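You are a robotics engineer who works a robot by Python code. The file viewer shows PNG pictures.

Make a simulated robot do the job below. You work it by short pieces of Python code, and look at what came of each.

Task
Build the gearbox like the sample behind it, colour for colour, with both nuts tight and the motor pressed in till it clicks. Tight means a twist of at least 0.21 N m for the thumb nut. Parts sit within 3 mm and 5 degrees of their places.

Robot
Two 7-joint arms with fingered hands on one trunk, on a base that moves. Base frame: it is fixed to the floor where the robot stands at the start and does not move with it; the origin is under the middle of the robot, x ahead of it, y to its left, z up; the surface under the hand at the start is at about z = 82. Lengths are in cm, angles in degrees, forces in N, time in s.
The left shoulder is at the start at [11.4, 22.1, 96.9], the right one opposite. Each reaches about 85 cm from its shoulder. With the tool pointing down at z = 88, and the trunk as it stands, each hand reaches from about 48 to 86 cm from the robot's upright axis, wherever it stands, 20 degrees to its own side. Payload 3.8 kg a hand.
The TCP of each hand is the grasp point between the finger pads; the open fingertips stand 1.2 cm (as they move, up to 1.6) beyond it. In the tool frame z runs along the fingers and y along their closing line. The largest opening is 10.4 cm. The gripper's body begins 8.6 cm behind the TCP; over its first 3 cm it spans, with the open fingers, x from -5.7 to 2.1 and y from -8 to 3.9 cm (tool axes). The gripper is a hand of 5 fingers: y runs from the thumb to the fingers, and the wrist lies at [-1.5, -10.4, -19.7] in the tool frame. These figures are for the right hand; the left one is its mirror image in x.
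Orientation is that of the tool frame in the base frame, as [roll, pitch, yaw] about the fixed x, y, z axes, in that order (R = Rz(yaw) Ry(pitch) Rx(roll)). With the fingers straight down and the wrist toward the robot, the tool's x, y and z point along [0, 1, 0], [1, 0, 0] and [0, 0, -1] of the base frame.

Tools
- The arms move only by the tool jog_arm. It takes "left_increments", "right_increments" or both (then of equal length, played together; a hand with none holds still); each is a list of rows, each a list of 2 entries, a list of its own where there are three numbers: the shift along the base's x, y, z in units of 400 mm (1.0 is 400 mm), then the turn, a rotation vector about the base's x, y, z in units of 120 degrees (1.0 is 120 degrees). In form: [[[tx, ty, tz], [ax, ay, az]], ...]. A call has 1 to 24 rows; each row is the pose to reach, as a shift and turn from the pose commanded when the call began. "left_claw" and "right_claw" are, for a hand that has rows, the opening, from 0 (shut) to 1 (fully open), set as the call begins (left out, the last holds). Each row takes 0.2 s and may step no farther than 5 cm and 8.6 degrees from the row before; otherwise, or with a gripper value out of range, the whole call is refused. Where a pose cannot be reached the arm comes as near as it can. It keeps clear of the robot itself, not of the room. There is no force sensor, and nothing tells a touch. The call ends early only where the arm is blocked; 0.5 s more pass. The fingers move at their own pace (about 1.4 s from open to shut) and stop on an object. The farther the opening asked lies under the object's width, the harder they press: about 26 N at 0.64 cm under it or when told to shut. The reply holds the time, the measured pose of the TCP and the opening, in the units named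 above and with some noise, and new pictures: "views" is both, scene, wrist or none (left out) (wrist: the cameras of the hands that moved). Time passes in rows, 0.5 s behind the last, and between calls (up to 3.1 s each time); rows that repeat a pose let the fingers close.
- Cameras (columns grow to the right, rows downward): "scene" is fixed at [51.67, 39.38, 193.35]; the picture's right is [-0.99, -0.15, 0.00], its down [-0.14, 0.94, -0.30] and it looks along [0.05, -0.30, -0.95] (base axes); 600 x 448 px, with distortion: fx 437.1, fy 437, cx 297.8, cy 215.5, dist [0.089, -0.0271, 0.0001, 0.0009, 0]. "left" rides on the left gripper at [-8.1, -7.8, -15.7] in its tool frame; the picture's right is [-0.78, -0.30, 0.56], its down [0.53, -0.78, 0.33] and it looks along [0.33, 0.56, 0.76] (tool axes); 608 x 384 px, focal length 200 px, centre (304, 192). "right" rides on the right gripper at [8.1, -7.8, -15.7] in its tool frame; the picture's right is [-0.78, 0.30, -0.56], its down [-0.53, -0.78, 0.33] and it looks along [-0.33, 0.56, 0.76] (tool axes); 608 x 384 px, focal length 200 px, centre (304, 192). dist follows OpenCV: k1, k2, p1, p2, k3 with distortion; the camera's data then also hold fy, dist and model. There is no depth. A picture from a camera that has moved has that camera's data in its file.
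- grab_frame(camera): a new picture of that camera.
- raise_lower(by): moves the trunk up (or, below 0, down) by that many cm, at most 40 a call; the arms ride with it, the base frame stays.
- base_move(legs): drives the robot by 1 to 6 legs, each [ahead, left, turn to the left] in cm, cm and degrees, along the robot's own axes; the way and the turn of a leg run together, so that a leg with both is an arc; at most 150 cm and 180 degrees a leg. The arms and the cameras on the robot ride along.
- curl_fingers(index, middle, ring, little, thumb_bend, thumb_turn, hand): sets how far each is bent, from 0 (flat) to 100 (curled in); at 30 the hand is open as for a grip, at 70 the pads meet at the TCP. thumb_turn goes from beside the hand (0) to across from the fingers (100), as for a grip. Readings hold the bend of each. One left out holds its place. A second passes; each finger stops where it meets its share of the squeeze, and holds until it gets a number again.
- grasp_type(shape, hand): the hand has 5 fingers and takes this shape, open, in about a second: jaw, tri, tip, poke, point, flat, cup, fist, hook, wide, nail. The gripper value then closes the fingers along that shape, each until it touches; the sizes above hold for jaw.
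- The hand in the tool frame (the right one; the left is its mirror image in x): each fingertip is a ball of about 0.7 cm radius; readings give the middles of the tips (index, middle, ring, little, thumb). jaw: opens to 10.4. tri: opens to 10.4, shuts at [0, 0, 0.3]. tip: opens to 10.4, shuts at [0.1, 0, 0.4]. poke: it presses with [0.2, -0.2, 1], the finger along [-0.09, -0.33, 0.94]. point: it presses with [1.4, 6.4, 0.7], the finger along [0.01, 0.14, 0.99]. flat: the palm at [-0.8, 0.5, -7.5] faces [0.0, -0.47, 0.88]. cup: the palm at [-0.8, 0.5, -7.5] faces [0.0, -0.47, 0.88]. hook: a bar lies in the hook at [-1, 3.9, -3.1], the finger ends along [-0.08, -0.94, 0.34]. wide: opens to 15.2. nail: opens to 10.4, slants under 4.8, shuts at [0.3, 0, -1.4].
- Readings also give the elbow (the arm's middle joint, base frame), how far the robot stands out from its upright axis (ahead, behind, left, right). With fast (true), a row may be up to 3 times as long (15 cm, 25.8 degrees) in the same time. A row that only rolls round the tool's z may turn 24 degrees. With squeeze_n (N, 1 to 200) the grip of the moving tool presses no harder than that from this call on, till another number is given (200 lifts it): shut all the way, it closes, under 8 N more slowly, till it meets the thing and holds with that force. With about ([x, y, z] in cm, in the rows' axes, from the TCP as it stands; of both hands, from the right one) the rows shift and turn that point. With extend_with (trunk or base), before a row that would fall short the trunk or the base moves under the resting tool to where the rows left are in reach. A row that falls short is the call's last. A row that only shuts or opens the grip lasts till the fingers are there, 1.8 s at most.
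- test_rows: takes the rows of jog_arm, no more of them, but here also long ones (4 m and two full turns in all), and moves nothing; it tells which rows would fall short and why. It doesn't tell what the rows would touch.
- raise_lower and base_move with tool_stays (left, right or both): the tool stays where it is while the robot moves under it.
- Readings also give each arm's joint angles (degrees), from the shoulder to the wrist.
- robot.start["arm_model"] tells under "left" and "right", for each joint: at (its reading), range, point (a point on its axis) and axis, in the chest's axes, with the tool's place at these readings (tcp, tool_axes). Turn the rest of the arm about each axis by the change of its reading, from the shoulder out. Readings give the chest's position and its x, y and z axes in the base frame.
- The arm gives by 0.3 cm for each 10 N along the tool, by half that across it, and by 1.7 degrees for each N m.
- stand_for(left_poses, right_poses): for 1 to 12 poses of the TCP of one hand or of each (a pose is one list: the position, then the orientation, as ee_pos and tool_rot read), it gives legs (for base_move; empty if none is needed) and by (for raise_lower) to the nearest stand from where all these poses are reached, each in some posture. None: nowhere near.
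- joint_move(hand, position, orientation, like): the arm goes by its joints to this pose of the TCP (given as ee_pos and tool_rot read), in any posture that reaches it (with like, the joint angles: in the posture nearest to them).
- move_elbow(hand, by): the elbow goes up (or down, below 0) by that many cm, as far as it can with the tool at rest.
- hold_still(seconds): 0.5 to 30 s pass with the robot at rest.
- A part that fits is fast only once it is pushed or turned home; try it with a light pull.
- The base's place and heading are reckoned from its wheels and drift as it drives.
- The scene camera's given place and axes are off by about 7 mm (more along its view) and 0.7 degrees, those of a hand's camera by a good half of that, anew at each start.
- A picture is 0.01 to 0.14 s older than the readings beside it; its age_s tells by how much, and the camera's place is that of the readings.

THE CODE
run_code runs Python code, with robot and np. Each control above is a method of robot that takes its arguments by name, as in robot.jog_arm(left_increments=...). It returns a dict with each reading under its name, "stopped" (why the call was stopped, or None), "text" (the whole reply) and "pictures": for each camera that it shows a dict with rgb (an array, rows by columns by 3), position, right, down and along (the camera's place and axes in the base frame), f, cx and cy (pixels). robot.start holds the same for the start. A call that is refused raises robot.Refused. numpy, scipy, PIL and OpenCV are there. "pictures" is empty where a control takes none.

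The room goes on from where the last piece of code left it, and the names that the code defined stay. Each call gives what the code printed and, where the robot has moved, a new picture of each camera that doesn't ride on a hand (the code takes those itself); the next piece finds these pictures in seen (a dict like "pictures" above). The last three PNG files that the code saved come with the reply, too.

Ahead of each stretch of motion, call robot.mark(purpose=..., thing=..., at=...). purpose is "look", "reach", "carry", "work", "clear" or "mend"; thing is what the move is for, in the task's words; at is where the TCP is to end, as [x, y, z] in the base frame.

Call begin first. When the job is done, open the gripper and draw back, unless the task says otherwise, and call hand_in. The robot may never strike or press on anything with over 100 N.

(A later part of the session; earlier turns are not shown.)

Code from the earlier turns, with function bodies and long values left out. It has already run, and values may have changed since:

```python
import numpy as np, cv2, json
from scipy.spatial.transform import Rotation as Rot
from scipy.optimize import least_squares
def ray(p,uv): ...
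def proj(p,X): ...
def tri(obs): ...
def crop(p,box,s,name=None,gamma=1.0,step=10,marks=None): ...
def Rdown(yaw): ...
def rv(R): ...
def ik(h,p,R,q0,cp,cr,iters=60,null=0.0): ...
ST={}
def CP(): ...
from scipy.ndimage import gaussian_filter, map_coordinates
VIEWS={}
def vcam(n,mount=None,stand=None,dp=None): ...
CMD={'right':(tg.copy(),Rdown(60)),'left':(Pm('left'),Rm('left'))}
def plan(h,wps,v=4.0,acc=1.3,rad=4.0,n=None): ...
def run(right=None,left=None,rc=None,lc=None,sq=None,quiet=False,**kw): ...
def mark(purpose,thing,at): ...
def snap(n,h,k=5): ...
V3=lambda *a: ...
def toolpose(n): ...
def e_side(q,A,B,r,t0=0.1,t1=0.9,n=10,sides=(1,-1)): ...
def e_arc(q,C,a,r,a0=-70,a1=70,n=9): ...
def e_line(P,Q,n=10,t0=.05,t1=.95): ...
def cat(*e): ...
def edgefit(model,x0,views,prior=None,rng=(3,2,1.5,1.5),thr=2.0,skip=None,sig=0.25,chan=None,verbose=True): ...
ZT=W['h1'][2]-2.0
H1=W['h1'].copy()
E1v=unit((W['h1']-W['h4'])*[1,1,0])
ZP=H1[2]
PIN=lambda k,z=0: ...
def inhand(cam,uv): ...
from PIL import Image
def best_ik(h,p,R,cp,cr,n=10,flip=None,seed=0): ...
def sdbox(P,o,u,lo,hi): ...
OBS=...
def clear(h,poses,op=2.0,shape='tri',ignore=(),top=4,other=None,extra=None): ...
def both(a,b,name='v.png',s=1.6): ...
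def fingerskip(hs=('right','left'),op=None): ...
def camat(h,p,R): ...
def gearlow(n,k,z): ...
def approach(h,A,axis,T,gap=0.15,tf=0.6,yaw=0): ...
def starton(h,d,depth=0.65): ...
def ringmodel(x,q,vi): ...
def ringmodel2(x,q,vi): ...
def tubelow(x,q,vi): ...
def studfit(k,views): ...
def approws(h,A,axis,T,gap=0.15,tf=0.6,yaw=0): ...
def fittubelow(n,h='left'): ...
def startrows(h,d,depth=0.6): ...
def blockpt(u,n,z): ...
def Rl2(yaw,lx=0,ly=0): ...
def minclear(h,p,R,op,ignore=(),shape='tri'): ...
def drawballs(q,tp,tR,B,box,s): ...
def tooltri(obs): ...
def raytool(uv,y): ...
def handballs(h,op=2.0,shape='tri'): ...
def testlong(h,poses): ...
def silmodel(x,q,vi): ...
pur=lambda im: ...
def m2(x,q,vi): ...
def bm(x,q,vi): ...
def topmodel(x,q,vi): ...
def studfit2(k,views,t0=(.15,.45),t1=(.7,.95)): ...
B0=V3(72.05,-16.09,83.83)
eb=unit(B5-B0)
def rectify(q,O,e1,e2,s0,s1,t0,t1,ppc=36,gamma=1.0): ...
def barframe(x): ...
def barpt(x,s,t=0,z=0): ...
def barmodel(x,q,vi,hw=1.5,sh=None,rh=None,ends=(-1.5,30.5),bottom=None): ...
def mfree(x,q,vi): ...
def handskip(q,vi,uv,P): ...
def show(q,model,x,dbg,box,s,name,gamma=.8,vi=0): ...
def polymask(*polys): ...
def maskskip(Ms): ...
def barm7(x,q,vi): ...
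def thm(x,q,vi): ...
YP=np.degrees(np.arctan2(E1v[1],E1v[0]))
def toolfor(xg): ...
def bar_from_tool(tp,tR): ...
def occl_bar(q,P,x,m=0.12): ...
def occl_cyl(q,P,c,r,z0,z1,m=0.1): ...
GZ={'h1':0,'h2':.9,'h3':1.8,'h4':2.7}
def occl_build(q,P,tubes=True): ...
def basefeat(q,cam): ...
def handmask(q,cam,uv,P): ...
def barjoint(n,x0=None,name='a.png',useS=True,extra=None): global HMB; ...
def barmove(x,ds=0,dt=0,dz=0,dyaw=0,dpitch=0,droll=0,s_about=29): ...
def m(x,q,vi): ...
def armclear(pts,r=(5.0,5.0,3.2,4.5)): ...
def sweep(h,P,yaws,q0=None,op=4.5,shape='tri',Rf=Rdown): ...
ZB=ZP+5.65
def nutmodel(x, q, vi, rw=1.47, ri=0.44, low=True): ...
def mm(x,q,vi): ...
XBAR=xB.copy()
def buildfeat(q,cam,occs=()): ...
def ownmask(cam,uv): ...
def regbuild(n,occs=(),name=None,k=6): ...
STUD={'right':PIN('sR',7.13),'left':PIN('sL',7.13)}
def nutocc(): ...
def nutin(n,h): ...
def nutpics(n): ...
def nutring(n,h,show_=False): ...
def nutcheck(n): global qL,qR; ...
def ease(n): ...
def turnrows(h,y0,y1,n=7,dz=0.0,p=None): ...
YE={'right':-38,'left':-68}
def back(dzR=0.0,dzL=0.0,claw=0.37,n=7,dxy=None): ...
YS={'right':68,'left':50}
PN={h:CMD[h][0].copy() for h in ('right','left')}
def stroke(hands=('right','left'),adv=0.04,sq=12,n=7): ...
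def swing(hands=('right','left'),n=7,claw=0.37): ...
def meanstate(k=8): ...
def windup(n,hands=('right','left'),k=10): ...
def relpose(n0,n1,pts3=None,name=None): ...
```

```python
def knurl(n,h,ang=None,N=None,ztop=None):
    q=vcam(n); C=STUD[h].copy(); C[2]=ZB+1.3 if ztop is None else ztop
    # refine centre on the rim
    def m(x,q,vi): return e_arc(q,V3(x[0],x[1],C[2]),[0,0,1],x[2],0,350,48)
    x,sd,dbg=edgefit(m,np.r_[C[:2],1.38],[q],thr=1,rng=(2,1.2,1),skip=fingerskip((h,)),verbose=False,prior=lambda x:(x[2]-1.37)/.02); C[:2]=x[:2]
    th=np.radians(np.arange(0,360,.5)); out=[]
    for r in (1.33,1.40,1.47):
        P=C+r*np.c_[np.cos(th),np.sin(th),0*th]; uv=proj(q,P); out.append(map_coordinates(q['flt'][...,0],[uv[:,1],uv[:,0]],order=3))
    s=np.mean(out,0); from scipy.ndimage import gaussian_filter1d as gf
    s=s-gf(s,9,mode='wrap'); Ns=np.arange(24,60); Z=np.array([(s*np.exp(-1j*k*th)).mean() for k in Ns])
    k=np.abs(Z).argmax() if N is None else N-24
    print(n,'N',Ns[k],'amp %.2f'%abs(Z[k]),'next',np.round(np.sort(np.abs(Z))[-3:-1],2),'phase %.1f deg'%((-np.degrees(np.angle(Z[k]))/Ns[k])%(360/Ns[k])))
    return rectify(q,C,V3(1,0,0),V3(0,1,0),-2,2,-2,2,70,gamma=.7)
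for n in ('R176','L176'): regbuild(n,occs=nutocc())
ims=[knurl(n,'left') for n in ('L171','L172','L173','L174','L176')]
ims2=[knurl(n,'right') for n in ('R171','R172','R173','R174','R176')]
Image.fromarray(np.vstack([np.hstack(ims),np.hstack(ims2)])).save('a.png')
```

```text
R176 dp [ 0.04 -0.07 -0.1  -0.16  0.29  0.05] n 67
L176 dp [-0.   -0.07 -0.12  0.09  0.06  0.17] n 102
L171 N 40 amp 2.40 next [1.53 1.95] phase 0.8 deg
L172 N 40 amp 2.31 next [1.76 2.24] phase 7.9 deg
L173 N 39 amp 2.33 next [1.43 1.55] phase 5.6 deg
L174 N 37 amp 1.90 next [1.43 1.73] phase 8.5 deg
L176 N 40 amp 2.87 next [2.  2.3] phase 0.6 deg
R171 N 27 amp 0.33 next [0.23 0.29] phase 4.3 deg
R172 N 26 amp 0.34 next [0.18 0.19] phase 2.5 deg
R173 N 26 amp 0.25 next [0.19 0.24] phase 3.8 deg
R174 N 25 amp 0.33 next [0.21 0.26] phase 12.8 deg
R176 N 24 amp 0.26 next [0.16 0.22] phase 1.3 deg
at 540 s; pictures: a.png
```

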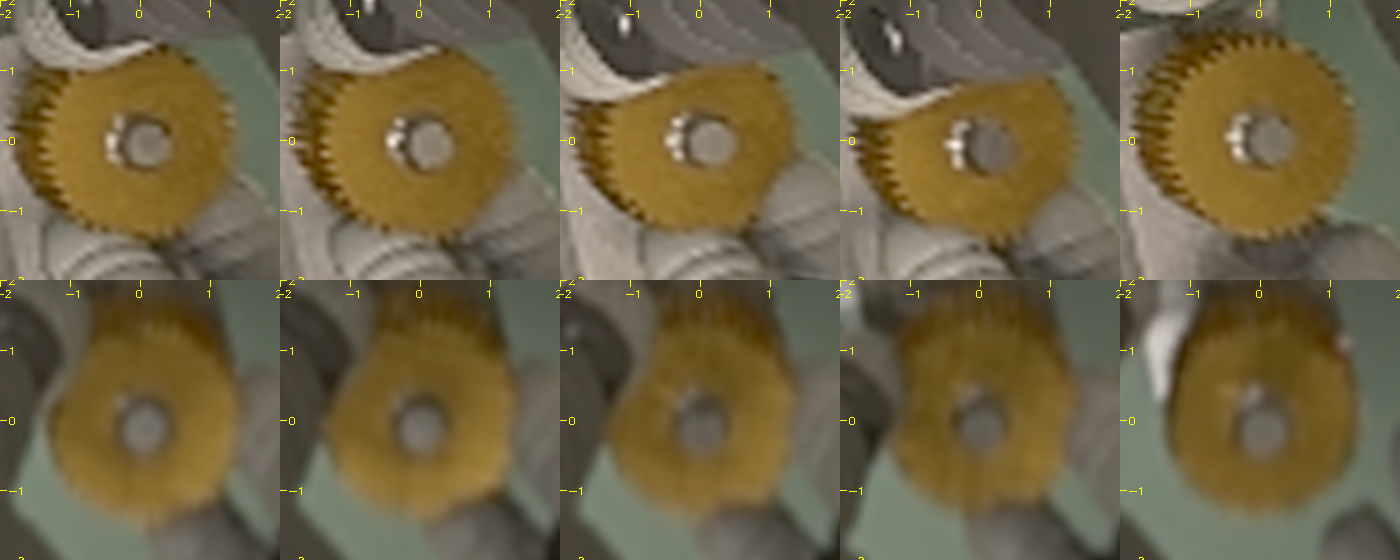

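```python
from scipy.ndimage import gaussian_filter1d as gf
def kphase(n,h,half=35,N=40):
    q=vcam(n); C=STUD[h].copy(); C[2]=ZB+1.3
    def m(x,q,vi): return e_arc(q,V3(x[0],x[1],C[2]),[0,0,1],x[2],0,350,48)
    # centre from the stud's top disc (0.2 above the nut), which does not depend on the fingers
    def ms(x,q,vi): return e_arc(q,V3(x[0],x[1],C[2]+.14),[0,0,1],x[2],80,280,16)
    x,sd,dbg=edgefit(ms,np.r_[C[:2],.39],[q],thr=.5,rng=(2,1.2,1),verbose=False,prior=lambda x:(x[2]-.39)/.02); C[:2]=x[:2]
    d=q['position']-C; a0=np.arctan2(d[1],d[0]); th=a0+np.radians(np.arange(-half-10,half+10,.25)); out=[]
    for z in (-.05,-.2,-.35,-.5):
        P=C+np.c_[1.42*np.cos(th),1.42*np.sin(th),0*th+z]; uv=proj(q,P); out.append(map_coordinates(q['flt'][...,0],[uv[:,1],uv[:,0]],order=3))
    s=np.mean(out,0); s=s-gf(s,18); w=np.hanning(len(s)); Z=(s*w*np.exp(-1j*N*th)).sum()/w.sum()
    return round(float((-np.degrees(np.angle(Z))/N)%(360/N)),1),round(float(abs(Z)),2),np.round(C[:2]-STUD[h][:2],2).tolist()
for h in ('left','right'):
    for n in ('171','172','173','174','175','176'):
        nn=h[0].upper()+n
        if n=='175': VIEWS[nn]['dp']=VIEWS[h[0].upper()+'174']['dp'].copy()
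        print(nn,kphase(nn,h))
```

```text
L171 (2.9, 2.6, [0.05, 0.05])
L172 (7.1, 3.68, [0.06, -0.03])
L173 (1.7, 4.52, [0.12, -0.05])
L174 (0.6, 0.24, [-0.05, -0.02])
L175 (0.9, 0.21, [-0.05, -0.02])
L176 (8.3, 2.3, [-0.04, -0.05])
R171 (2.3, 0.33, [0.06, -0.01])
R172 (0.6, 0.37, [0.06, -0.0])
R173 (8.7, 0.49, [0.03, -0.02])
R174 (0.4, 0.55, [0.03, 0.03])
R175 (0.5, 0.55, [0.03, 0.03])
R176 (6.1, 0.46, [-0.03, -0.09])
at 540 s; pictures: none, as the robot has not moved
```

```python
YS={'right':12,'left':-18}
kw={h:[(PN[h],Rdown(YE[h]+(YS[h]-YE[h])*f)) for f in ease(4)] for h in ('right','left')}
run(**kw,quiet=True)
assert stroke(adv=0.0,sq=40,n=6)
for h in ('right','left'): snap(h[0].upper()+'177',h,8)
run(right=[CMD['right']],left=[CMD['left']],rc=0.37,lc=0.37)
for n in ('R178','L178'): regbuild(n,occs=nutocc(),k=10)
ims=[]
for h in ('left','right'):
    c=h[0].upper(); row=[]
    for n in ('176','178'):
        print(c+n,kphase(c+n,h)); q=vcam(c+n); u=np.round(proj(q,STUD[h]-[0,0,.3])).astype(int)
        row.append(crop(q,(u[0]-20,u[1]-20,u[0]+20,u[1]+20),11,None,.7))
    ims.append(np.hstack(row))
Image.fromarray(np.vstack(ims)).save('a.png')
```

```text
turn r err [ 0.05  0.29 -0.09] [ 0.32 -0.24  0.9 ] open 1.51 tips [1.01, 1.26, 0.31, -1.07, 1.78, 0.26, -0.95, -1.54, 0.17] dt 2.9
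  turn l err [ 0.28  0.36 -0.17] [-0.13  0.05  0.9 ] open 1.74 tips [-0.94, 1.76, 0.41, 1.13, 1.1, 0.2, -0.99, -1.64, 0.15] dt 2.9
right n 1 at [79.12  0.33 91.03] err [-0.13 -0.07 -0.01] [ 0.08 -0.06  0.3 ] open 4.02 q [ 137.   10. -115.   55.   86.  -86.   86.] elb [ 46. -17. 109.]
left n 1 at [72.19 28.48 90.88] err [-0.01  0.02  0.04] [-0.17  0.15 -0.2 ] open 3.8 q [117.  27. -72.  44. 110. -88. -55.] elb [ 38.  40. 101.]
R178 dp [-0.03 -0.09 -0.02 -0.16  0.08  0.21] n 68
L178 dp [-0.06 -0.02  0.03 -0.01 -0.02  0.06] n 103
L176 (8.3, 2.3, [-0.04, -0.05])
L178 (7.5, 2.98, [-0.0, -0.07])
R176 (6.1, 0.46, [-0.03, -0.09])
R178 (7.7, 0.45, [-0.01, -0.1])
at 546 s; pictures: scene, a.png
```

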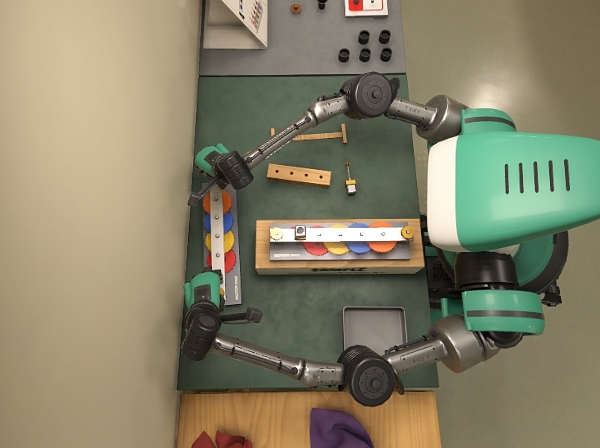

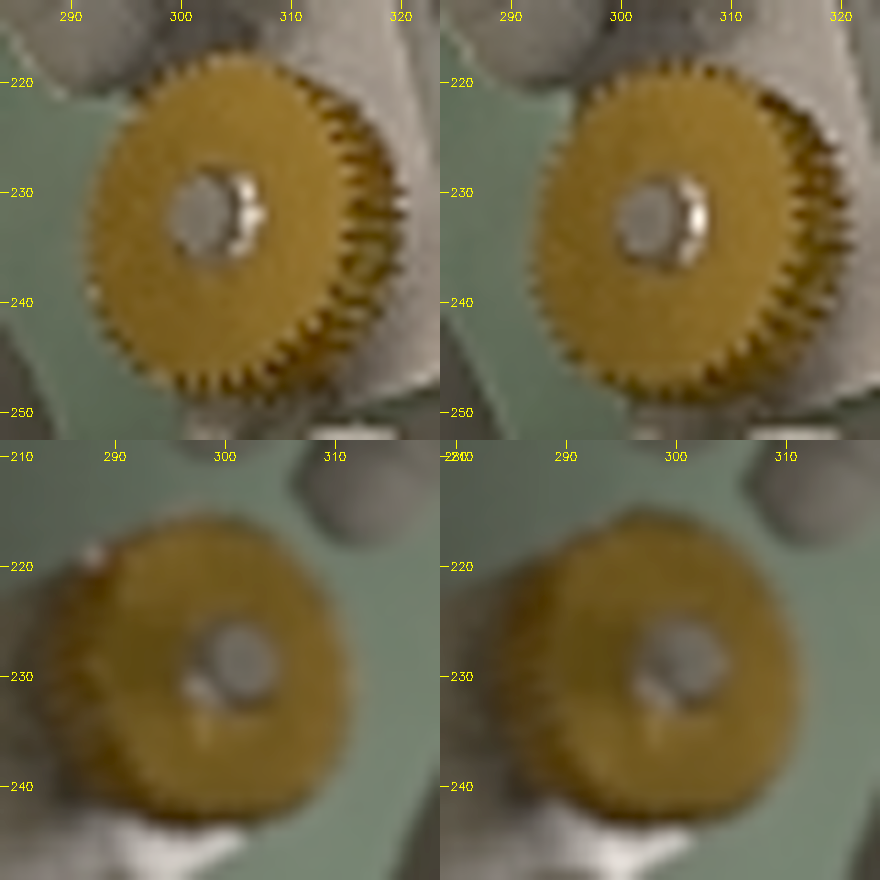

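```python
for c,h in (('R','right'),('L','left')):
    dp=VIEWS[c+'178']['dp'].copy(); VIEWS[c+'178']['dp']=np.zeros(6)
    x=relpose(c+'177',c+'178'); print(c,'twist %.2f N m'%(-x[5]/1.7),[np.round(np.degrees(rv(toolpose(c+n)[1]@CMD[h][1].T)),2).tolist() for n in ('177','178')])
    VIEWS[c+'178']['dp']=dp
MB_=V3(43.3,-2.8,83.2); MP_=V3(45.3,-10.7,82.5)
res=[]
for n,V in VIEWS.items():
    if V['cam']=='S': continue
    q=vcam(n); P=np.array([MB_,MP_]); d=(P-q['position'])@q['along']
    if (d<3).any(): continue
    uv=proj(q,P)
    if (uv>12).all() and (uv<[596,372]).all() and not inhand(V['cam'],uv).any():
        res.append((round(float(np.linalg.norm(uv[0]-uv[1]))),n,np.round(q['position']).tolist()))
print(sorted(res)[::-1][:16])
```

```text
R177 -> R178 shift [-0.1  -0.36  0.06] rot [-0.071, 0.159, -0.506] sd [0.034, 0.044, 0.015] n 145 med 0.21
R twist 0.30 N m [[0.37, -0.26, 0.75], [0.18, 0.01, 0.33]]
L177 -> L178 shift [-0.29 -0.28  0.06] rot [-0.025, 0.06, -0.978] sd [0.016, 0.013, 0.011] n 296 med 0.28
L twist 0.58 N m [[-0.08, 0.06, 0.91], [-0.13, 0.05, -0.22]]
[(116, 'R122', [53.0, -5.0, 96.0]), (116, 'R121', [53.0, -5.0, 96.0]), (111, 'R14', [49.0, -9.0, 105.0]), (111, 'R13', [49.0, -9.0, 105.0]), (111, 'R12', [49.0, -9.0, 105.0]), (105, 'R15', [48.0, -11.0, 106.0]), (100, 'R123', [53.0, -6.0, 99.0]), (100, 'R11', [49.0, -9.0, 107.0]), (99, 'R120', [54.0, -5.0, 99.0]), (76, 'R38', [41.0, -10.0, 108.0]), (74, 'R0', [44.0, -18.0, 128.0]), (68, 'R1', [51.0, -9.0, 128.0]), (58, 'R2', [49.0, -15.0, 120.0]), (55, 'R119', [54.0, -20.0, 106.0]), (45, 'R144', [52.0, -29.0, 100.0]), (44, 'R145', [52.0, -29.0, 104.0])]
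at 546 s; pictures: none, as the robot has not moved
```

```python
ims=[]
for n in ('R12','R122','R120','R38','R144','R136'):
    q=vcam(n); uv=proj(q,np.array([MB_+[-.5,2,0],MP_+[.3,-1,0]])); c=uv.mean(0); half=max(np.abs(uv[0]-uv[1]).max()*.62,30)
    c=np.clip(c,half,[608-half,384-half]); im=crop(q,(c[0]-half,c[1]-half,c[0]+half,c[1]+half),460/(2*half),None,.7,step=20); ims.append(cv2.resize(im,(460,460)))
Image.fromarray(np.vstack([np.hstack(ims[:3]),np.hstack(ims[3:])])).save('a.png')
```

```text
at 546 s; pictures: a.png
```

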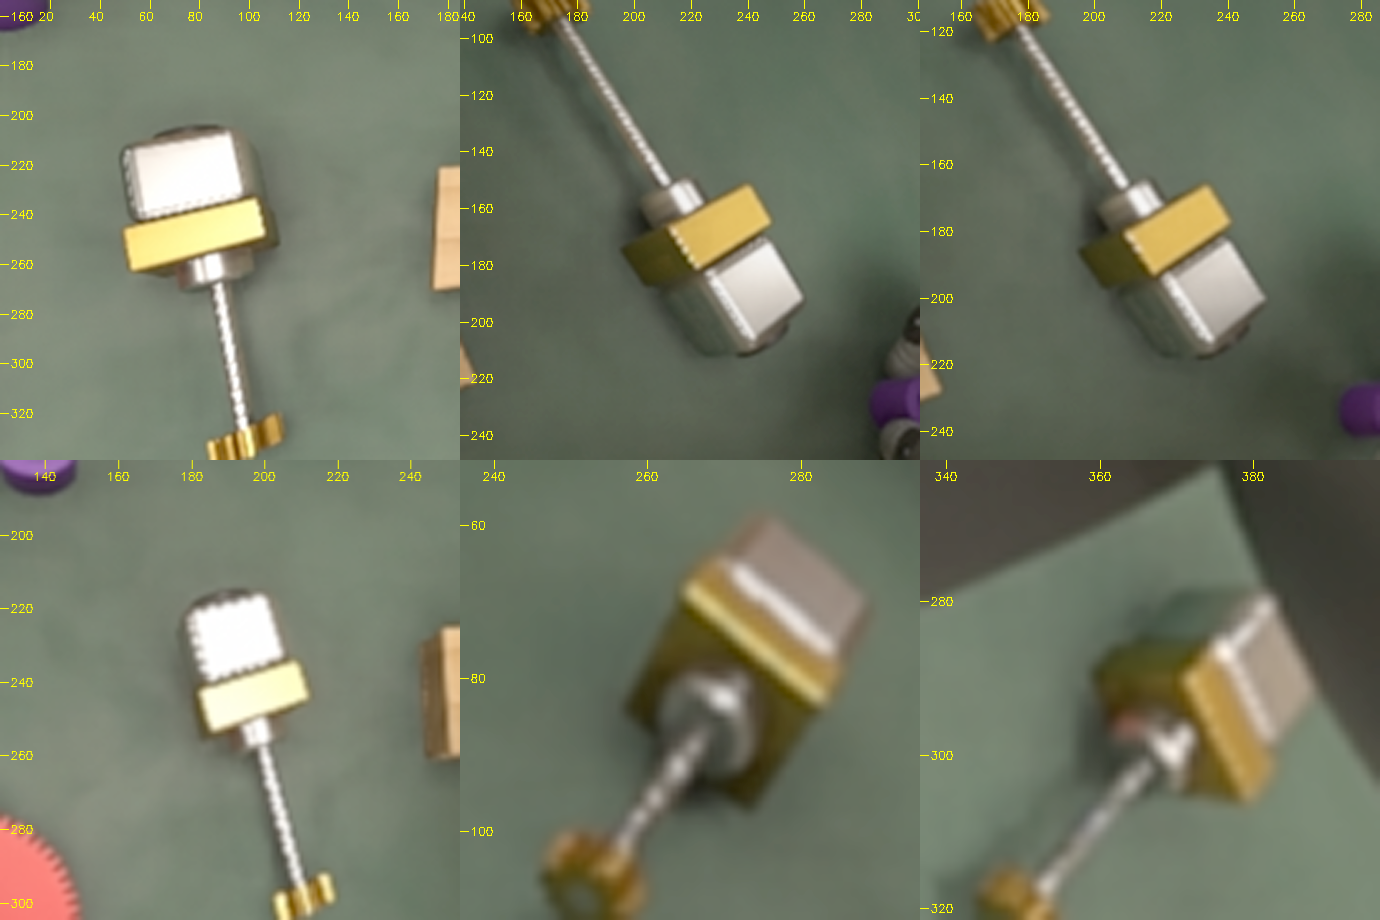

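```python
def mframe(x):
    # origin: centre of the gearbox face that sits on the bar; a: toward pinion; b: horizontal side; c: up (when lying)
    Rm_=Rot.from_euler('ZYX',[x[3],x[4],x[5]],degrees=True).as_matrix(); return V3(*x[:3]),Rm_
def boxedges(O,Rm_,q,a0,a1,hb,hc,n=5,only=None):
    out=[]; cam=(q['position']-O)@Rm_
    lo=np.array([a0,-hb,-hc]); hi=np.array([a1,hb,hc]); vis=lambda ax,s:(cam[ax]>hi[ax]) if s else (cam[ax]<lo[ax])
    for ax in range(3):
        o1,o2=[k for k in range(3) if k!=ax]
        for s1 in (0,1):
            for s2 in (0,1):
                P=np.zeros(3); P[o1]=(lo,hi)[s1][o1]; P[o2]=(lo,hi)[s2][o2]; Q=P.copy(); P[ax]=lo[ax]; Q[ax]=hi[ax]
                out.append((O+Rm_@P,O+Rm_@Q,vis(o1,s1) or vis(o2,s2)))
    return out
MD=dict(wg=1.3,hg=1.3,lg=1.2,rb=.73,lb=.75,rs=.17,p0=4.85,p1=5.5,rp=.7,wb=1.2,lc=3.4)
def wire(q,x,D):
    O,Rm_=mframe(x); L=[]
    for P,Q,v in boxedges(O,Rm_,q,-D['lg'],0,D['wg'],D['hg'])+boxedges(O,Rm_,q,-D['lc'],-D['lg'],D['wb'],D['wb']):
        if v: L.append(np.array([P,Q]))
    t=np.radians(np.arange(0,361,15))[:,None]
    for a_,r in ((D['lb'],D['rb']),(D['p0'],D['rp']),(D['p1'],D['rp'])): L.append(O+a_*Rm_[:,0]+r*(np.cos(t)*Rm_[:,1]+np.sin(t)*Rm_[:,2]))
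    L.append(np.array([O+Rm_[:,0]*D['lb'],O+Rm_[:,0]*D['p0']])); return L
def drawwire(q,x,D,size=460,gamma=.7,pad=8):
    L=[proj(q,l) for l in wire(q,x,D)]; al=np.vstack(L); c=(al.min(0)+al.max(0))/2; half=int((al.max(0)-al.min(0)).max()/2+pad); c=np.clip(c,half,[608-half,384-half]).astype(int); s=size/(2*half)
    im=crop(q,(c[0]-half,c[1]-half,c[0]+half,c[1]+half),s,None,gamma,step=20)
    for l in L: cv2.polylines(im,[np.round((l-c+half+.5)*s*4).astype(np.int32)],False,(255,0,255),1,cv2.LINE_AA,2)
    return cv2.resize(im,(size,size))
# corner picks
q12,q122,q38,q144=[vcam(n) for n in ('R12','R122','R38','R144')]
print(tri([(q12,(54,262.5)),(q122,(238.5,152)),(q38,(185,254))]))
print(tri([(q12,(107,248)),(q122,(212,166)),(q38,(212,244))]))
print(tri([(q12,(50.5,245)),(q122,(247,164)),(q38,(182,243))]))
print(tri([(q12,(103,233)),(q122,(222,182)),(q38,(208.5,234.5))]))
print(tri([(q12,(93,331)),(q122,(171,91)),(q38,(211,299))]))
```

```text
(array([43.55, -7.58, 84.36]), [array([-1.8, -0.1]), array([-1.2, -0.8]), array([ 0.2, -0.7])])
(array([45.98, -6.87, 84.61]), [array([-1.2, -0.6]), array([-1.2, -0.6]), array([ 0.2, -0.1])])
(array([43.26, -6.52, 84.5 ]), [array([-1.9,  0.7]), array([-0.5,  0.1]), array([ 0.5, -0.5])])
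(array([45.63, -5.79, 84.49]), [array([-0.9, -0.4]), array([-1.2, -0.9]), array([ 0.1, -0.5])])
(array([ 46.02, -12.2 ,  83.36]), [array([ 3.5, -0.9]), array([ 0.2, -1.8]), array([-1.5, -0.6])])
at 546 s; pictures: none, as the robot has not moved
```

```python
def motoredges(q,x,D,parts=('g','can','boss','shaft','pin')):
    O,Rm_=mframe(x); a=Rm_[:,0]; e=[]; cam=(q['position']-O)@Rm_
    if 'g' in parts:
        for P,Q,v in boxedges(O,Rm_,q,-D['lg'],0,D['wg'],D['hg']):
            p_,t_=e_line(P,Q,5 if np.linalg.norm(P-Q)>2 else 3,.15,.85)
            e.append((p_ if v else p_*0+q['position']+q['along']*10+q['right']*500,t_))
    if 'can' in parts:
        # rounded square can: silhouette sides of the four corner rounds
        rc=D.get('rc',.3)
        for sb in (1,-1):
            for sc in (1,-1):
                A=O+Rm_@V3(-D['lg']-.1,sb*(D['wb']-rc),sc*(D['wb']-rc)); B=A-a*(D['lc']-D['lg']-.3)
                for s_ in (1,-1):
                    p_,t_=e_side(q,A,B,rc,.2,.9,4,sides=(s_,)); nloc=(p_[0]-A)@Rm_
                    v=(nloc[1]*sb>-1e-3) and (nloc[2]*sc>-1e-3)
                    e.append((p_ if v else p_*0+q['position']+q['along']*10+q['right']*500,t_))
    if 'boss' in parts: e.append(e_side(q,O,O+a*D['lb'],D['rb'],.55,.9,3)); e.append(e_arc(q,O+a*D['lb'],a,D['rb'],-60,60,6))
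    if 'shaft' in parts: e.append(e_side(q,O+a*D['lb'],O+a*D['p0'],D['rs'],.2,.85,8))
    if 'pin' in parts: e.append(e_side(q,O+a*D['p0'],O+a*D['p1'],D['rp'],.25,.75,2)); e.append(e_arc(q,O+a*D['p1'],a,D['rp']-.03,-70,70,7)); e.append(e_arc(q,O+a*D['p0'],a,D['rp']-.03,-70,70,7))
    return cat(*e)
names=['R12','R122','R120','R38','R144','R136']; qs=[vcam(n) for n in names]
keys=['wg','hg','lg','rb','lb','rs','p0','p1','rp','wb']
x0=np.r_[44.76,-7.22,83.25,-74.5,0,0]; D0=dict(MD); D0.update(wg=1.25,hg=1.25,wb=1.17)
def m(x,q,vi):
    D=dict(D0); D.update(zip(keys,x[6:16])); P,T=motoredges(q,x[:6],D); return P+x[16+2*vi]*q['right']+x[17+2*vi]*q['down'],T
xx=np.r_[x0,[D0[k] for k in keys],np.zeros(12)]
xm,sd,dbg=edgefit(m,xx,qs,prior=lambda x:np.r_[x[16:]/.08,(x[6:16]-xx[6:16])/.15],rng=(3,2,1.5,1),thr=2)
MD=dict(D0); MD.update(zip(keys,np.round(xm[6:16],3))); print(MD); XM=xm[:6].copy()
ims=[]
for vi,q in enumerate(qs):
    x=XM.copy(); x[:3]+=xm[16+2*vi]*q['right']+xm[17+2*vi]*q['down']; ims.append(drawwire(q,x,MD))
Image.fromarray(np.vstack([np.hstack(ims[:3]),np.hstack(ims[3:])])).save('a.png')
```

```text
fit [44.76, -7.222, 83.256, -74.524, -0.026, 0.006, 1.264, 1.215, 1.152, 0.741, 0.72, 0.122, 4.815, 5.525, 0.625, 1.14, 0.035, 0.056, 0.078, 0.0, 0.095, 0.078, -0.006, 0.032, 0.063, 0.04, -0.048, 0.126] sd [0.023, 0.047, 0.068, 0.001, 0.125, 0.23, 0.006, 0.01, 0.009, 0.005, 0.01, 0.004, 0.017, 0.02, 0.007, 0.007, 0.033, 0.048, 0.038, 0.051, 0.038, 0.049, 0.031, 0.046, 0.039, 0.049, 0.057, 0.037] n [78, 68, 89, 87, 86, 89] med 0.31 px
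{'wg': np.float64(1.264), 'hg': np.float64(1.215), 'lg': np.float64(1.152), 'rb': np.float64(0.741), 'lb': np.float64(0.72), 'rs': np.float64(0.122), 'p0': np.float64(4.815), 'p1': np.float64(5.525), 'rp': np.float64(0.625), 'wb': np.float64(1.14), 'lc': 3.4}
at 546 s; pictures: a.png
```

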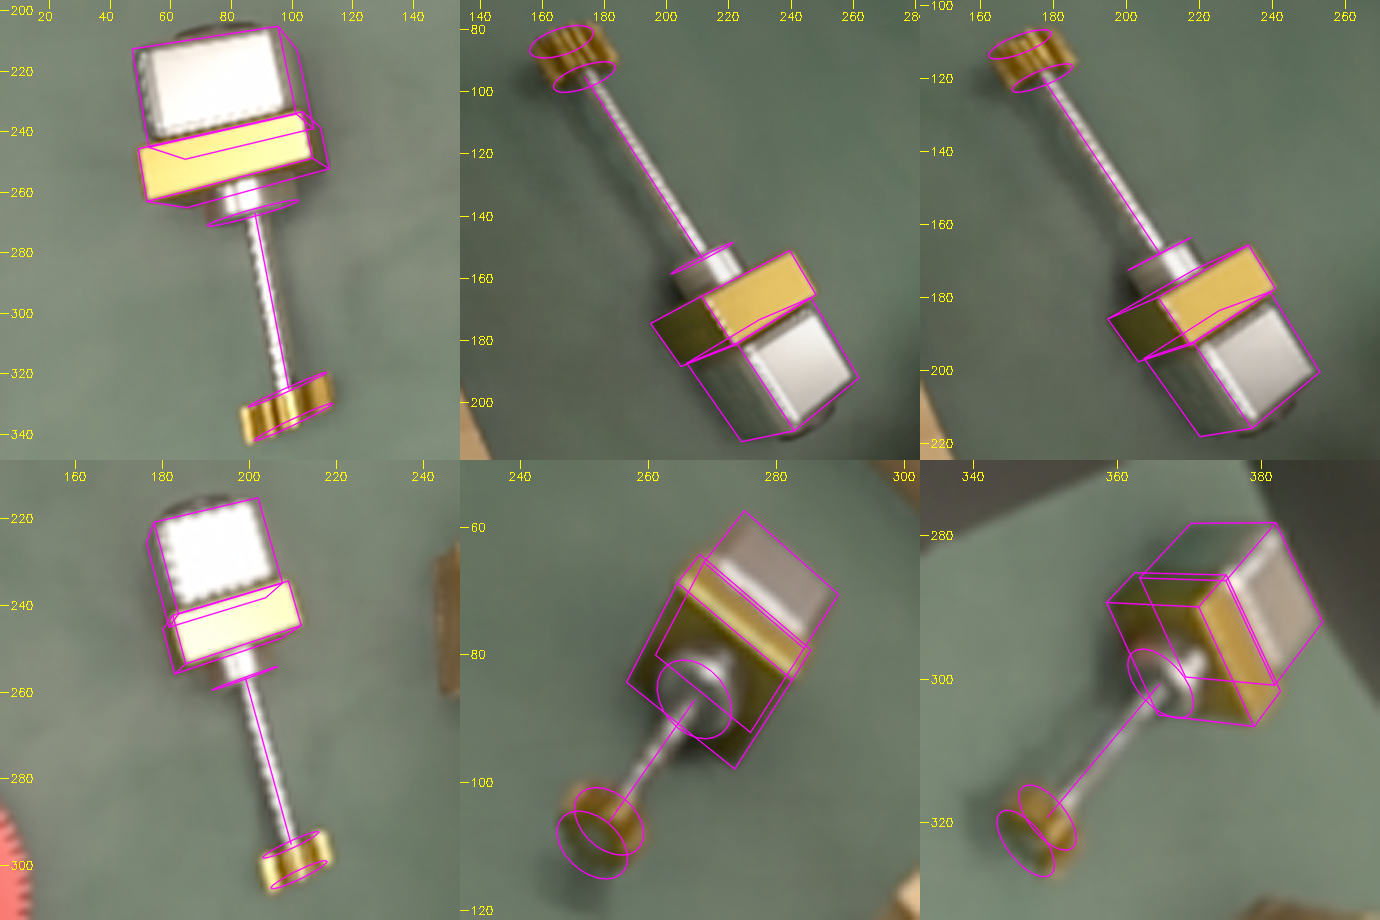

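```python
cp,cr=CP()
MH=barpt(XBAR,23.8); print('motor hole',MH)
am=V3(np.cos(np.radians(XM[3])),np.sin(np.radians(XM[3])),0); G1=XM[:3]-2.1*am; print(G1)
OBS['stand']=lambda P:sdbox(P,V3(*B0[:2],0),eb,(4,-3,80),(25.5,3,83.0))
for k in ('sL','sR'): OBS['nut'+k]=(lambda c:(lambda P:np.maximum(np.hypot(P[:,0]-c[0],P[:,1]-c[1])-1.5,P[:,2]-(ZB+1.5))))(PIN(k))
o=best_ik('right',V3(G1[0],G1[1],83.4),Rdown(195.5),cp,cr,n=12,flip=-1); print('pick1',round(o[0]),np.round(o[1]),np.round(o[2][3]),armclear(o[2]),minclear('right',V3(G1[0],G1[1],83.4),Rdown(195.5),4.2,ignore=('motor','table')))
for lam in (45,50,55):
    for hh in (2.3,9):
        o=best_ik('right',MH+[0,0,hh],Rl2(YP-90,0,lam),cp,cr,n=12,flip=-1); print('insert',lam,hh,None if o is None else (round(o[0]),np.round(o[1]),np.round(o[2][3]),armclear(o[2])),minclear('right',MH+[0,0,hh],Rl2(YP-90,0,lam),2.4))
for P2 in ((52,-30),(58,-30),(64,-28),(58,-13),(64,-12)):
    for d in (-25,0,20):
        a=best_ik('right',V3(*P2,83.4),Rdown(195.5+d),cp,cr,n=8,flip=-1); b=best_ik('right',V3(*P2,83.5),Rl2(15.5+d,0,-38),cp,cr,n=8,flip=-1)
        print(P2,d,None if a is None else (round(a[0]),np.round(a[1]).tolist()),None if b is None else (round(b[0]),np.round(b[1]).tolist(),np.round(b[2][3]).tolist()))
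```

```text
motor hole [73.46 23.5  89.56]
[44.2  -5.2  83.26]
pick1 11 [ 130.   43. -101.  113.  136. -104. -116.] [ 43. -32. 104.] {'block': 10.0, 'sbar': 8.1, 'smotor': 7.8, 'wall': 28.3, 'head': 4.6} (np.float64(1.5154753039749402), 'rack')
insert 45 2.3 (42, array([119.,  19., -89.,  70.,  93., -40.,  63.]), array([ 48., -20., 101.]), {'block': 9.5, 'sbar': 4.6, 'smotor': 6.7, 'wall': 14.1, 'head': 4.6}) (np.float64(0.7656212426932342), 'bar')
insert 45 9 (39, array([123.,  16., -85.,  65.,  96., -47.,  60.]), array([ 47., -19., 104.]), {'block': 16.1, 'sbar': 9.2, 'smotor': 9.5, 'wall': 14.1, 'head': 4.4}) (np.float64(4.507091820875962), 'wall')
insert 50 2.3 (43, array([116.,  20., -88.,  71.,  94., -36.,  62.]), array([ 48., -21., 100.]), {'block': 8.5, 'sbar': 5.0, 'smotor': 7.3, 'wall': 14.0, 'head': 4.6}) (np.float64(0.7380962061724198), 'bar')
insert 50 9 (41, array([121.,  18., -84.,  67.,  98., -43.,  61.]), array([ 48., -20., 103.]), {'block': 14.9, 'sbar': 8.8, 'smotor': 9.4, 'wall': 14.0, 'head': 4.6}) (np.float64(4.4969326653961925), 'wall')
insert 55 2.3 (45, array([114.,  22., -87.,  72.,  96., -32.,  62.]), array([ 48., -22.,  99.]), {'block': 7.5, 'sbar': 5.5, 'smotor': 8.0, 'wall': 14.0, 'head': 4.6}) (np.float64(0.7174379607313691), 'bar')
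insert 55 9 (43, array([119.,  20., -83.,  69.,  99., -39.,  61.]), array([ 48., -21., 102.]), {'block': 13.8, 'sbar': 8.4, 'smotor': 9.3, 'wall': 14.0, 'head': 4.6}) (np.float64(4.4885317120809045), 'wall')
(52, -30) -25 (3, [-15.0, 114.0, 32.0, 96.0, 131.0, -112.0, -142.0]) (0, [135.0, 87.0, -109.0, 144.0, 46.0, -110.0, 51.0], [27.0, -46.0, 98.0])
(52, -30) 0 (2, [-12.0, 120.0, 28.0, 101.0, 124.0, -113.0, -163.0]) None
(52, -30) 20 (0, [-0.0, 142.0, 6.0, 108.0, 129.0, -96.0, 172.0]) None
(58, -30) -25 (6, [133.0, -17.0, 112.0, 79.0, -137.0, -109.0, 140.0]) (11, [136.0, 79.0, -111.0, 132.0, 46.0, -104.0, 50.0], [31.0, -44.0, 100.0])
(58, -30) 0 (2, [-25.0, 128.0, 36.0, 85.0, 124.0, -113.0, -170.0]) (3, [134.0, 96.0, -107.0, 141.0, 44.0, -83.0, 25.0], [23.0, -47.0, 97.0])
(58, -30) 20 (4, [-13.0, 142.0, 16.0, 92.0, 127.0, -101.0, 168.0]) (2, [135.0, 108.0, -106.0, 142.0, 53.0, -65.0, -1.0], [17.0, -47.0, 94.0])
(64, -28) -25 (0, [140.0, 42.0, -137.0, 59.0, 136.0, -115.0, -156.0]) (16, [136.0, 67.0, -113.0, 119.0, 49.0, -99.0, 51.0], [35.0, -41.0, 102.0])
(64, -28) 0 (3, [125.0, -20.0, 103.0, 65.0, -135.0, -110.0, 123.0]) (15, [133.0, 82.0, -108.0, 129.0, 44.0, -81.0, 29.0], [29.0, -45.0, 99.0])
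(64, -28) 20 (2, [-28.0, 145.0, 28.0, 74.0, 124.0, -107.0, 166.0]) (13, [133.0, 93.0, -107.0, 131.0, 51.0, -63.0, 6.0], [24.0, -46.0, 97.0])
(58, -13) -25 (5, [128.0, 46.0, -105.0, 84.0, 132.0, -110.0, -122.0]) (10, [146.0, 39.0, -121.0, 122.0, 71.0, -105.0, 79.0], [42.0, -31.0, 110.0])
(58, -13) 0 (1, [135.0, 40.0, -115.0, 84.0, 130.0, -114.0, -145.0]) (8, [140.0, 54.0, -113.0, 136.0, 54.0, -97.0, 58.0], [39.0, -37.0, 106.0])
(58, -13) 20 (0, [139.0, 36.0, -119.0, 89.0, 124.0, -115.0, -162.0]) (1, [135.0, 69.0, -108.0, 143.0, 47.0, -83.0, 37.0], [35.0, -42.0, 102.0])
(64, -12) -25 (1, [126.0, 34.0, -108.0, 62.0, 132.0, -114.0, -132.0]) (14, [141.0, 35.0, -119.0, 109.0, 68.0, -101.0, 72.0], [43.0, -29.0, 109.0])
(64, -12) 0 (0, [144.0, -23.0, 146.0, 63.0, -153.0, -107.0, 155.0]) (21, [137.0, 49.0, -113.0, 123.0, 53.0, -91.0, 53.0], [41.0, -35.0, 106.0])
(64, -12) 20 None (14, [134.0, 62.0, -109.0, 130.0, 48.0, -77.0, 34.0], [37.0, -40.0, 103.0])
at 546 s; pictures: none, as the robot has not moved
```

```python
qA=np.array([130,43,-101,113,136,-104,-116.]); qB=np.array([136,67,-113,119,49,-99,51.])
def mg(P,R,q0):
    q,err,m,pts=ik('right',P,R,q0,cp,cr,iters=70,null=0.3); return (round(float(m.min())) if err<.15 else -9),q,pts
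for ly in (-25,-12,0,12): print('pick1 ly',ly,mg(V3(G1[0],G1[1],83.4),Rl2(195.5,0,ly),qA)[0],minclear('right',V3(G1[0],G1[1],83.5),Rl2(195.5,0,ly),4.2,ignore=('motor','table')))
res=[]
for x_ in (56,60,64,68,72):
    for y_ in (-34,-29,-12):
        for d in (-75,-55,-35,-15):
            for ly in (-15,0):
                a=mg(V3(x_,y_,83.4),Rl2(195.5+d,0,ly),qA)[0]
                if a<6: continue
                b=mg(V3(x_,y_,83.5),Rl2(15.5+d,0,-38),qB)[0]
                res.append((min(a,b),x_,y_,d,ly,a,b))
for r_ in sorted(res)[::-1][:20]: print(r_)
```

```text
pick1 ly -25 14 (np.float64(1.2917323437396715), 'rack')
pick1 ly -12 12 (np.float64(1.436302073500721), 'rack')
pick1 ly 0 10 (np.float64(1.5529622020131453), 'rack')
pick1 ly 12 8 (np.float64(1.6841956671991793), 'rack')
(9, 64, -12, -35, -15, 9, 9)
(8, 60, -12, -35, -15, 13, 8)
(8, 56, -12, -35, 0, 9, 8)
(8, 56, -12, -35, -15, 16, 8)
(7, 60, -12, -35, 0, 7, 8)
(6, 72, -12, -55, -15, 12, 6)
(6, 68, -12, -55, 0, 7, 6)
(6, 68, -12, -55, -15, 17, 6)
(6, 64, -12, -55, 0, 11, 6)
(6, 64, -12, -55, -15, 21, 6)
(6, 60, -12, -55, 0, 15, 6)
(6, 60, -12, -55, -15, 25, 6)
(6, 56, -12, -15, -15, 6, 9)
(6, 56, -12, -55, 0, 18, 6)
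(6, 56, -12, -55, -15, 27, 6)
(4, 72, -29, -75, -15, 12, 4)
(3, 68, -29, -75, -15, 17, 3)
(3, 68, -34, -75, -15, 11, 3)
(3, 64, -29, -55, -15, 7, 3)
(2, 60, -12, -75, 0, 26, 2)
at 546 s; pictures: none, as the robot has not moved
```

```python
for lx,ly in ((-10,0),(-10,-20),(-15,-20),(10,-20)): print('pick1',lx,ly,mg(V3(G1[0],G1[1],83.4),Rl2(195.5,lx,ly),qA)[0],minclear('right',V3(G1[0],G1[1],83.5),Rl2(195.5,lx,ly),4.2,ignore=('motor','table')))
res=[]
for x_,y_ in ((60,-30),(64,-29),(68,-28),(72,-26),(74,-20),(74,-12),(64,-34)):
    for d in (-45,-30,-15,0):
        b=mg(V3(x_,y_,83.5),Rl2(15.5+d,0,-38),qB)[0]
        if b<8: continue
        for lx,ly in ((0,-25),(-10,-20),(-15,-20),(-12,0)):
            a=mg(V3(x_,y_,83.4),Rl2(195.5+d,lx,ly),qA)[0]
            res.append((min(a,b),x_,y_,d,lx,ly,a,b))
for r_ in sorted(res)[::-1][:12]: print(r_)
print('family 2')
qC=np.array([120,80,-80,100,140,-100,-100.]); qD=np.array([125,60,-100,110,60,-70,50.])
res=[]
for x_,y_ in ((52,-31),(56,-30),(60,-30),(64,-29)):
    for psi in (-25,-10,5):
        a=mg(V3(x_,y_,83.4),Rdown(psi),qD)[0]; b=mg(V3(x_,y_,83.5),Rl2(psi+180,0,-38),qC)[0]; res.append((min(a,b),x_,y_,psi,a,b))
for r_ in sorted(res)[::-1][:6]: print(r_)
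```

```text
pick1 -10 0 15 (np.float64(2.1248836780478424), 'rack')
pick1 -10 -20 19 (np.float64(1.939890966808925), 'rack')
pick1 -15 -20 18 (np.float64(2.225663774660104), 'rack')
pick1 10 -20 9 (np.float64(0.8781930134631197), 'rack')
(12, 74, -20, -45, -15, -20, 14, 12)
(12, 72, -26, -45, -15, -20, 12, 12)
(10, 74, -12, -30, -15, -20, 10, 15)
(10, 74, -12, -45, -10, -20, 14, 10)
(10, 74, -12, -45, -15, -20, 19, 10)
(9, 74, -20, -45, -10, -20, 9, 12)
(9, 68, -28, -45, -10, -20, 9, 9)
(9, 68, -28, -45, -15, -20, 13, 9)
(7, 72, -26, -45, -10, -20, 7, 12)
(7, 64, -29, -30, -15, -20, 7, 12)
(7, 60, -30, -30, -15, -20, 7, 9)
(6, 74, -12, -45, 0, -25, 6, 10)
family 2
(8, 56, -30, -25, 9, 8)
(5, 60, -30, -25, 17, 5)
(3, 64, -29, -25, 25, 3)
(2, 52, -31, -25, 2, 8)
(0, 60, -30, -10, 18, 0)
(0, 56, -30, -10, 10, 0)
at 546 s; pictures: none, as the robot has not moved
```

```python
OBS['plate']=lambda P:sdbox(P,V3(*H1[:2],0),E1v,(-21.56,-4.52,80),(11.4,4.52,ZP))
OBS['gears']=lambda P:np.min([np.maximum(np.hypot(P[:,0]-PIN(k)[0],P[:,1]-PIN(k)[1])-3.7,P[:,2]-(ZP+z+.9)) for k,z in GZ.items()],0)
res=[]
for x_,y_ in ((72,-14),(74,-14),(76,-14),(78,-14),(74,-17),(76,-17),(72,-22),(70,-26)):
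    for d in (-55,-48,-40,-32):
        b=mg(V3(x_,y_,83.55),Rl2(15.5+d,0,-38),qB)[0]; a=mg(V3(x_,y_,83.6),Rl2(195.5+d,-8,-13),qA)[0]
        c2=minclear('right',V3(x_,y_,83.55),Rl2(15.5+d,0,-38),4,ignore=('table',)); c1=minclear('right',V3(x_,y_,83.6),Rl2(195.5+d,-8,-13),4,ignore=('table',))
        res.append((min(a,b),x_,y_,d,a,b,round(float(c1[0]),1),c1[1],round(float(c2[0]),1),c2[1]))
for r_ in sorted(res)[::-1][:14]: print(r_)
```

```text
(9, 74, -14, -48, 9, 10, 2.3, 'stand', -0.4, 'bar')
(9, 72, -14, -48, 12, 9, 1.0, 'stand', 0.8, 'bar')
(8, 76, -14, -55, 9, 8, 4.2, 'stand', -0.4, 'bar')
(8, 74, -17, -55, 11, 8, 1.9, 'stand', -2.0, 'nutsR')
(8, 72, -22, -55, 11, 8, -0.0, 'stand', 0.4, 'stand')
(7, 76, -17, -55, 7, 9, 3.5, 'stand', -2.0, 'nutsR')
(7, 74, -14, -55, 13, 7, 2.6, 'stand', -0.8, 'h4')
(7, 74, -17, -48, 7, 10, 1.6, 'stand', -0.3, 'nutsR')
(7, 72, -14, -40, 7, 11, 0.5, 'stand', 1.6, 'stand')
(7, 72, -14, -55, 16, 7, 1.4, 'stand', -0.4, 'bar')
(7, 72, -22, -48, 7, 10, 0.3, 'stand', 0.3, 'stand')
(7, 70, -26, -55, 10, 7, 2.1, 'stand', 2.2, 'stand')
(6, 70, -26, -48, 6, 9, 2.4, 'stand', 2.4, 'stand')
(4, 74, -14, -40, 4, 12, 2.0, 'stand', 1.3, 'bar')
at 546 s; pictures: none, as the robot has not moved
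```

```python
res=[]
for x_,y_ in ((66,-28),(68,-27),(70,-26),(72,-26),(68,-30),(74,-24),(64,-29)):
    for d in (-58,-52,-46,-40):
        b=mg(V3(x_,y_,83.55),Rl2(15.5+d,0,-35),qB)[0]; a=mg(V3(x_,y_,83.6),Rl2(195.5+d,-9,-14),qA)[0]
        c2=minclear('right',V3(x_,y_,83.55),Rl2(15.5+d,0,-35),4,ignore=('table',)); c1=minclear('right',V3(x_,y_,83.6),Rl2(195.5+d,-9,-14),4,ignore=('table',))
        res.append((min(a,b),x_,y_,d,a,b,round(float(c1[0]),1),c1[1],round(float(c2[0]),1),c2[1]))
for r_ in sorted(res)[::-1][:8]: print(r_)
P2=V3(69,-27,83.6); DL=-52
R1=Rl2(195.5,-9,-14); R1b=Rl2(195.5+DL,-9,-14); R2=Rl2(15.5+DL,0,-35); RI=Rl2(YP-90,0,55)
g1=V3(G1[0],G1[1],83.62); p,R=CMD['right']
segs=[[(p+[0,0,4],R),(V3(72,-8,96.5),Rdown(35)),(V3(58,-12,95.5),Rl2(115,-4,-6))],
      [(g1+[1.5,-1.5,7.5],Rl2(185,-9,-14)),(g1+[0,0,3.2],R1)],[(g1,R1)],[(g1+[0,0,5],R1),(P2+[0,0,5],R1b),(P2,R1b)],
      [(P2+[0,0,4],R1b),(P2+[0,0,5],Rl2(55,0,-10)),(P2+[0,0,4],R2),(P2,R2)],[(P2+[0,0,5],R2),(V3(72,-12,100),Rl2(0,0,15)),(MH+[0,-8,13],RI),(MH+[0,0,9],RI),(MH+[0,0,2.3],RI)]]
sv=CMD['right']; allp=[]
for s_ in segs:
    pl=plan('right',s_,v=4,rad=4); allp+=pl; CMD['right']=pl[-1]; print(len(allp),end=' ')
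CMD['right']=sv; print()
q=np.array(ST['right_joint angles'])
for i,(p_,R_) in enumerate(allp):
    q,err,m,pts=ik('right',p_,R_,q,cp,cr,iters=30,null=0.15)
    if i%6==0: print(i,np.round(p_),np.round(q).astype(int).tolist(),'err %.1f m %.0f'%(err,m.min()),np.round(pts[3]),min(armclear(pts).values()))
```

```text
(10, 74, -24, -58, 10, 10, 2.1, 'stand', 2.6, 'nutsR')
(9, 72, -26, -58, 11, 9, 2.5, 'stand', 2.6, 'stand')
(9, 70, -26, -52, 10, 9, 2.2, 'stand', 2.4, 'stand')
(8, 70, -26, -58, 13, 8, 2.0, 'stand', 2.2, 'stand')
(8, 68, -27, -46, 8, 9, 2.9, 'stand', 2.9, 'stand')
(8, 68, -27, -52, 10, 8, 2.7, 'stand', 2.8, 'stand')
(8, 68, -30, -52, 8, 8, 5.5, 'stand', 5.1, 'stand')
(8, 66, -28, -46, 8, 8, 3.4, 'stand', 3.3, 'stand')
26 41 45 59 90 114 
0 [79.  0. 92.] [137, 10, -113, 54, 84, -88, 85] err 0.0 m 27 [ 46. -16. 109.] 2.5
6 [76. -3. 96.] [137, 33, -99, 78, 79, -81, 60] err 0.0 m 33 [ 44. -27. 109.] 4.6
12 [72. -8. 96.] [129, 51, -84, 87, 93, -74, 11] err 0.0 m 41 [ 41. -35. 104.] 4.6
18 [ 65. -10.  96.] [122, 58, -73, 92, 113, -83, -32] err 0.0 m 32 [ 39. -38. 102.] 4.6
24 [ 58. -12.  96.] [119, 60, -69, 95, 126, -98, -62] err 0.0 m 17 [ 39. -39. 101.] 4.6
30 [ 54. -10.  94.] [118, 60, -70, 101, 132, -101, -80] err 0.0 m 14 [ 39. -39. 101.] 4.6
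36 [47. -7. 92.] [119, 57, -73, 113, 137, -106, -106] err 0.0 m 9 [ 40. -38. 101.] 4.6
42 [44. -5. 85.] [118, 55, -82, 120, 132, -102, -120] err 0.0 m 13 [ 41. -37. 100.] 4.6
48 [48. -8. 89.] [124, 58, -84, 113, 135, -106, -121] err 0.0 m 9 [ 39. -38. 102.] 4.6
54 [ 65. -24.  89.] [126, 58, -93, 70, 125, -111, -128] err 0.0 m 4 [ 39. -38. 102.] 4.6
60 [ 69. -27.  86.] [124, 55, -94, 57, 123, -108, -131] err 0.0 m 7 [ 40. -37. 101.] 4.6
66 [ 69. -27.  88.] [123, 66, -89, 71, 124, -91, -93] err 0.0 m 24 [ 36. -41. 101.] 4.6
72 [ 69. -27.  89.] [121, 77, -85, 90, 110, -72, -46] err 0.0 m 43 [ 32. -44.  99.] 4.6
78 [ 69. -27.  88.] [122, 75, -85, 105, 73, -77, 10] err 0.0 m 38 [ 33. -43. 100.] 4.6
84 [ 69. -27.  88.] [125, 58, -93, 98, 54, -105, 48] err 0.0 m 10 [ 40. -38. 102.] 4.6
90 [ 69. -27.  84.] [130, 48, -110, 90, 59, -109, 66] err 0.0 m 6 [ 42. -34. 104.] 4.6
96 [ 70. -20.  94.] [139, 53, -99, 93, 73, -96, 57] err 0.0 m 19 [ 39. -37. 106.] 4.6
102 [ 72.  -6. 101.] [130, 52, -81, 89, 90, -73, 52] err 0.0 m 40 [ 41. -36. 104.] 4.6
108 [ 73.  17. 102.] [116, 28, -72, 74, 96, -48, 59] err 0.0 m 51 [ 47. -25. 101.] 4.6
at 546 s; pictures: none, as the robot has not moved
```

```python
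for P_,yw in ((V3(67,36,86),-35),(V3(67,35.5,86),-48),(V3(68,35,88),-50),(V3(66,34,86.5),-45)):
    qq=camat('left',P_,Rdown(yw)); pts=np.array([MH,MH+[0,0,6],MH+[0,0,10.5],MH-[0,0,5.2]]); uv=proj(qq,pts)
    print(P_,yw,np.round(uv).tolist(),inhand('L',uv),occl_bar(qq,pts[3:],XBAR),np.round(qq['position']),minclear('left',P_,Rdown(yw),3,ignore=('table',)))
# what the right camera sees of the motor in the leaning grip
pt=MH+[0,0,2.2]; qq=camat('right',pt,RI); print(np.round(proj(qq,np.array([MH+[0,0,3.6],MH,MH-[0,0,2.5],MH-[0,0,5.5]]))))
pL,RLc=CMD['left']; VL=V3(67,35,86.5); RVL=Rdown(-45)
p,R=CMD['right']
hv=g1+[0,0,3.4]
pr=plan('right',[(p+[0,0,4],R),(V3(72,-8,96.5),Rdown(35)),(V3(58,-12,95.5),Rl2(115,-4,-6)),(g1+[1.5,-1.5,7.5],Rl2(183,-9,-14)),(hv,R1)],v=4.5,acc=1.4,rad=4)
pl=plan('left',[(pL+[0,0,3.4],RLc),(VL+[0,0,7],Rdown(-52)),(VL,RVL)],v=2.5,acc=1,rad=3)
print(len(pr),len(pl)); clear('right',pr[1:],4.2,top=6,other=pl[1:]); clear('left',pl[1:],3.8,top=5)
testlong('right',pr+[(g1,R1)])
```

```text
[67. 36. 86.] -35 [[298.0, 90.0], [256.0, 36.0], [204.0, -30.0], [322.0, 121.0]] [False False False False] [False] [ 56.  34. 102.] (np.float64(2.2742359330008513), 'bar')
[67.  35.5 86. ] -48 [[273.0, 107.0], [228.0, 63.0], [175.0, 10.0], [300.0, 133.0]] [False False False False] [False] [ 56.  36. 102.] (np.float64(1.5828513497767895), 'bar')
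[68. 35. 88.] -50 [[286.0, 123.0], [247.0, 85.0], [202.0, 41.0], [310.0, 146.0]] [False False False False] [False] [ 57.  35. 104.] (np.float64(1.1159153669686126), 'nutsL')
[66.  34.  86.5] -45 [[270.0, 119.0], [226.0, 79.0], [173.0, 31.0], [297.0, 143.0]] [False False False False] [False] [ 55.  33. 102.] (np.float64(1.3051496486610525), 'bar')
[[296. 221.]
 [308. 239.]
 [314. 249.]
 [321. 259.]]
34 11
  clear right motor 1.1 @32 [0.8, 2.8, 0.4]; nutsR 1.5 @0 [0.8, 2.8, 0.4]; sR 2.6 @0 [0.0, -2.8, 0.3]; bar 3.0 @0 [0.0, -2.8, 0.3]; wall 3.2 @0 [1.0, 4.4, -3.3]; table 3.4 @32 [0.8, 2.8, 0.4]
  clear left nutsL 0.5 @0 [-0.0, -2.6, 0.3]; bar 1.0 @9 [-1.0, 4.4, -3.3]; sL 1.8 @0 [-0.0, -2.6, 0.3]; tubeS 2.3 @9 [-1.0, 4.4, -3.3]; plate 3.0 @9 [-0.8, 2.6, 0.4]
every row is in reach
at 546 s; pictures: scene
```

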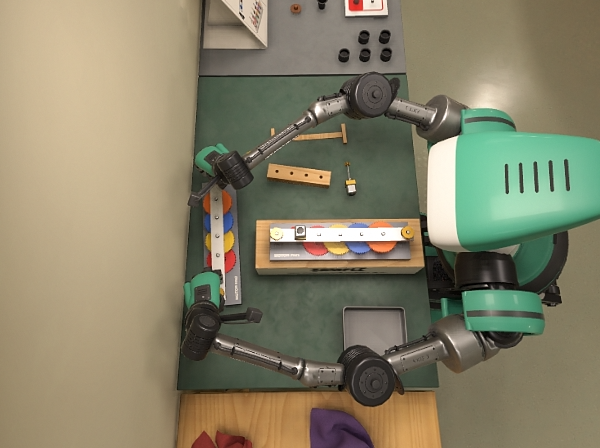

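```python
VL=V3(66.5,36,87.5); RVL=Rdown(-46)
pl=plan('left',[(pL+[0,0,3.4],RLc),(VL+[0,0,6.5],Rdown(-52)),(VL,RVL)],v=2.5,acc=1,rad=3)
clear('left',pl[1:],3.8,top=3)
mark('reach','motor',g1)
run(right=pr,left=pl,rc=0.42,lc=0.3)
snap('R179','right',6); qR=vcam('R179'); qL=regbuild('L179',occs=[(PIN(k),1.55,ZB,ZB+1.35) for k in ('sL','sR')])
both(qR,qL,s=1.8)
```

```text
clear left nutsL 0.5 @0 [-0.0, -2.6, 0.3]; sL 1.8 @0 [-0.0, -2.6, 0.3]; bar 2.0 @0 [-0.8, 2.6, 0.4]
right n 17 at [ 64.89 -10.15  95.96] err [ 0.05 -0.1  -0.03] [ 0.16 -0.04  0.01] open 4.45 q [138.  59. -94.  92. 122. -76. -34.] elb [ 38. -39. 105.]
left n 17 at [66.44 36.12 87.53] err [-0.06  0.12  0.03] [ 0.14 -0.   -0.1 ] open 3.21 q [113.  54. -76.  78. 106. -73. -30.] elb [29. 50. 99.]
right n 17 at [44.17 -5.13 86.96] err [-0.03  0.07 -0.06] [-0.27 -0.22  0.04] open 4.45 q [ 124.   54.  -85.  119.  135. -102. -121.] elb [ 41. -37. 102.]
left n 17 at [66.43 36.1  87.53] err [-0.07  0.1   0.03] [ 0.14 -0.   -0.2 ] open 3.21 q [113.  54. -76.  78. 106. -73. -30.] elb [29. 50. 99.]
L179 dp [-0.04  0.03  0.01 -0.14 -0.2   0.13] n 135
at 554 s; pictures: scene, v.png
```

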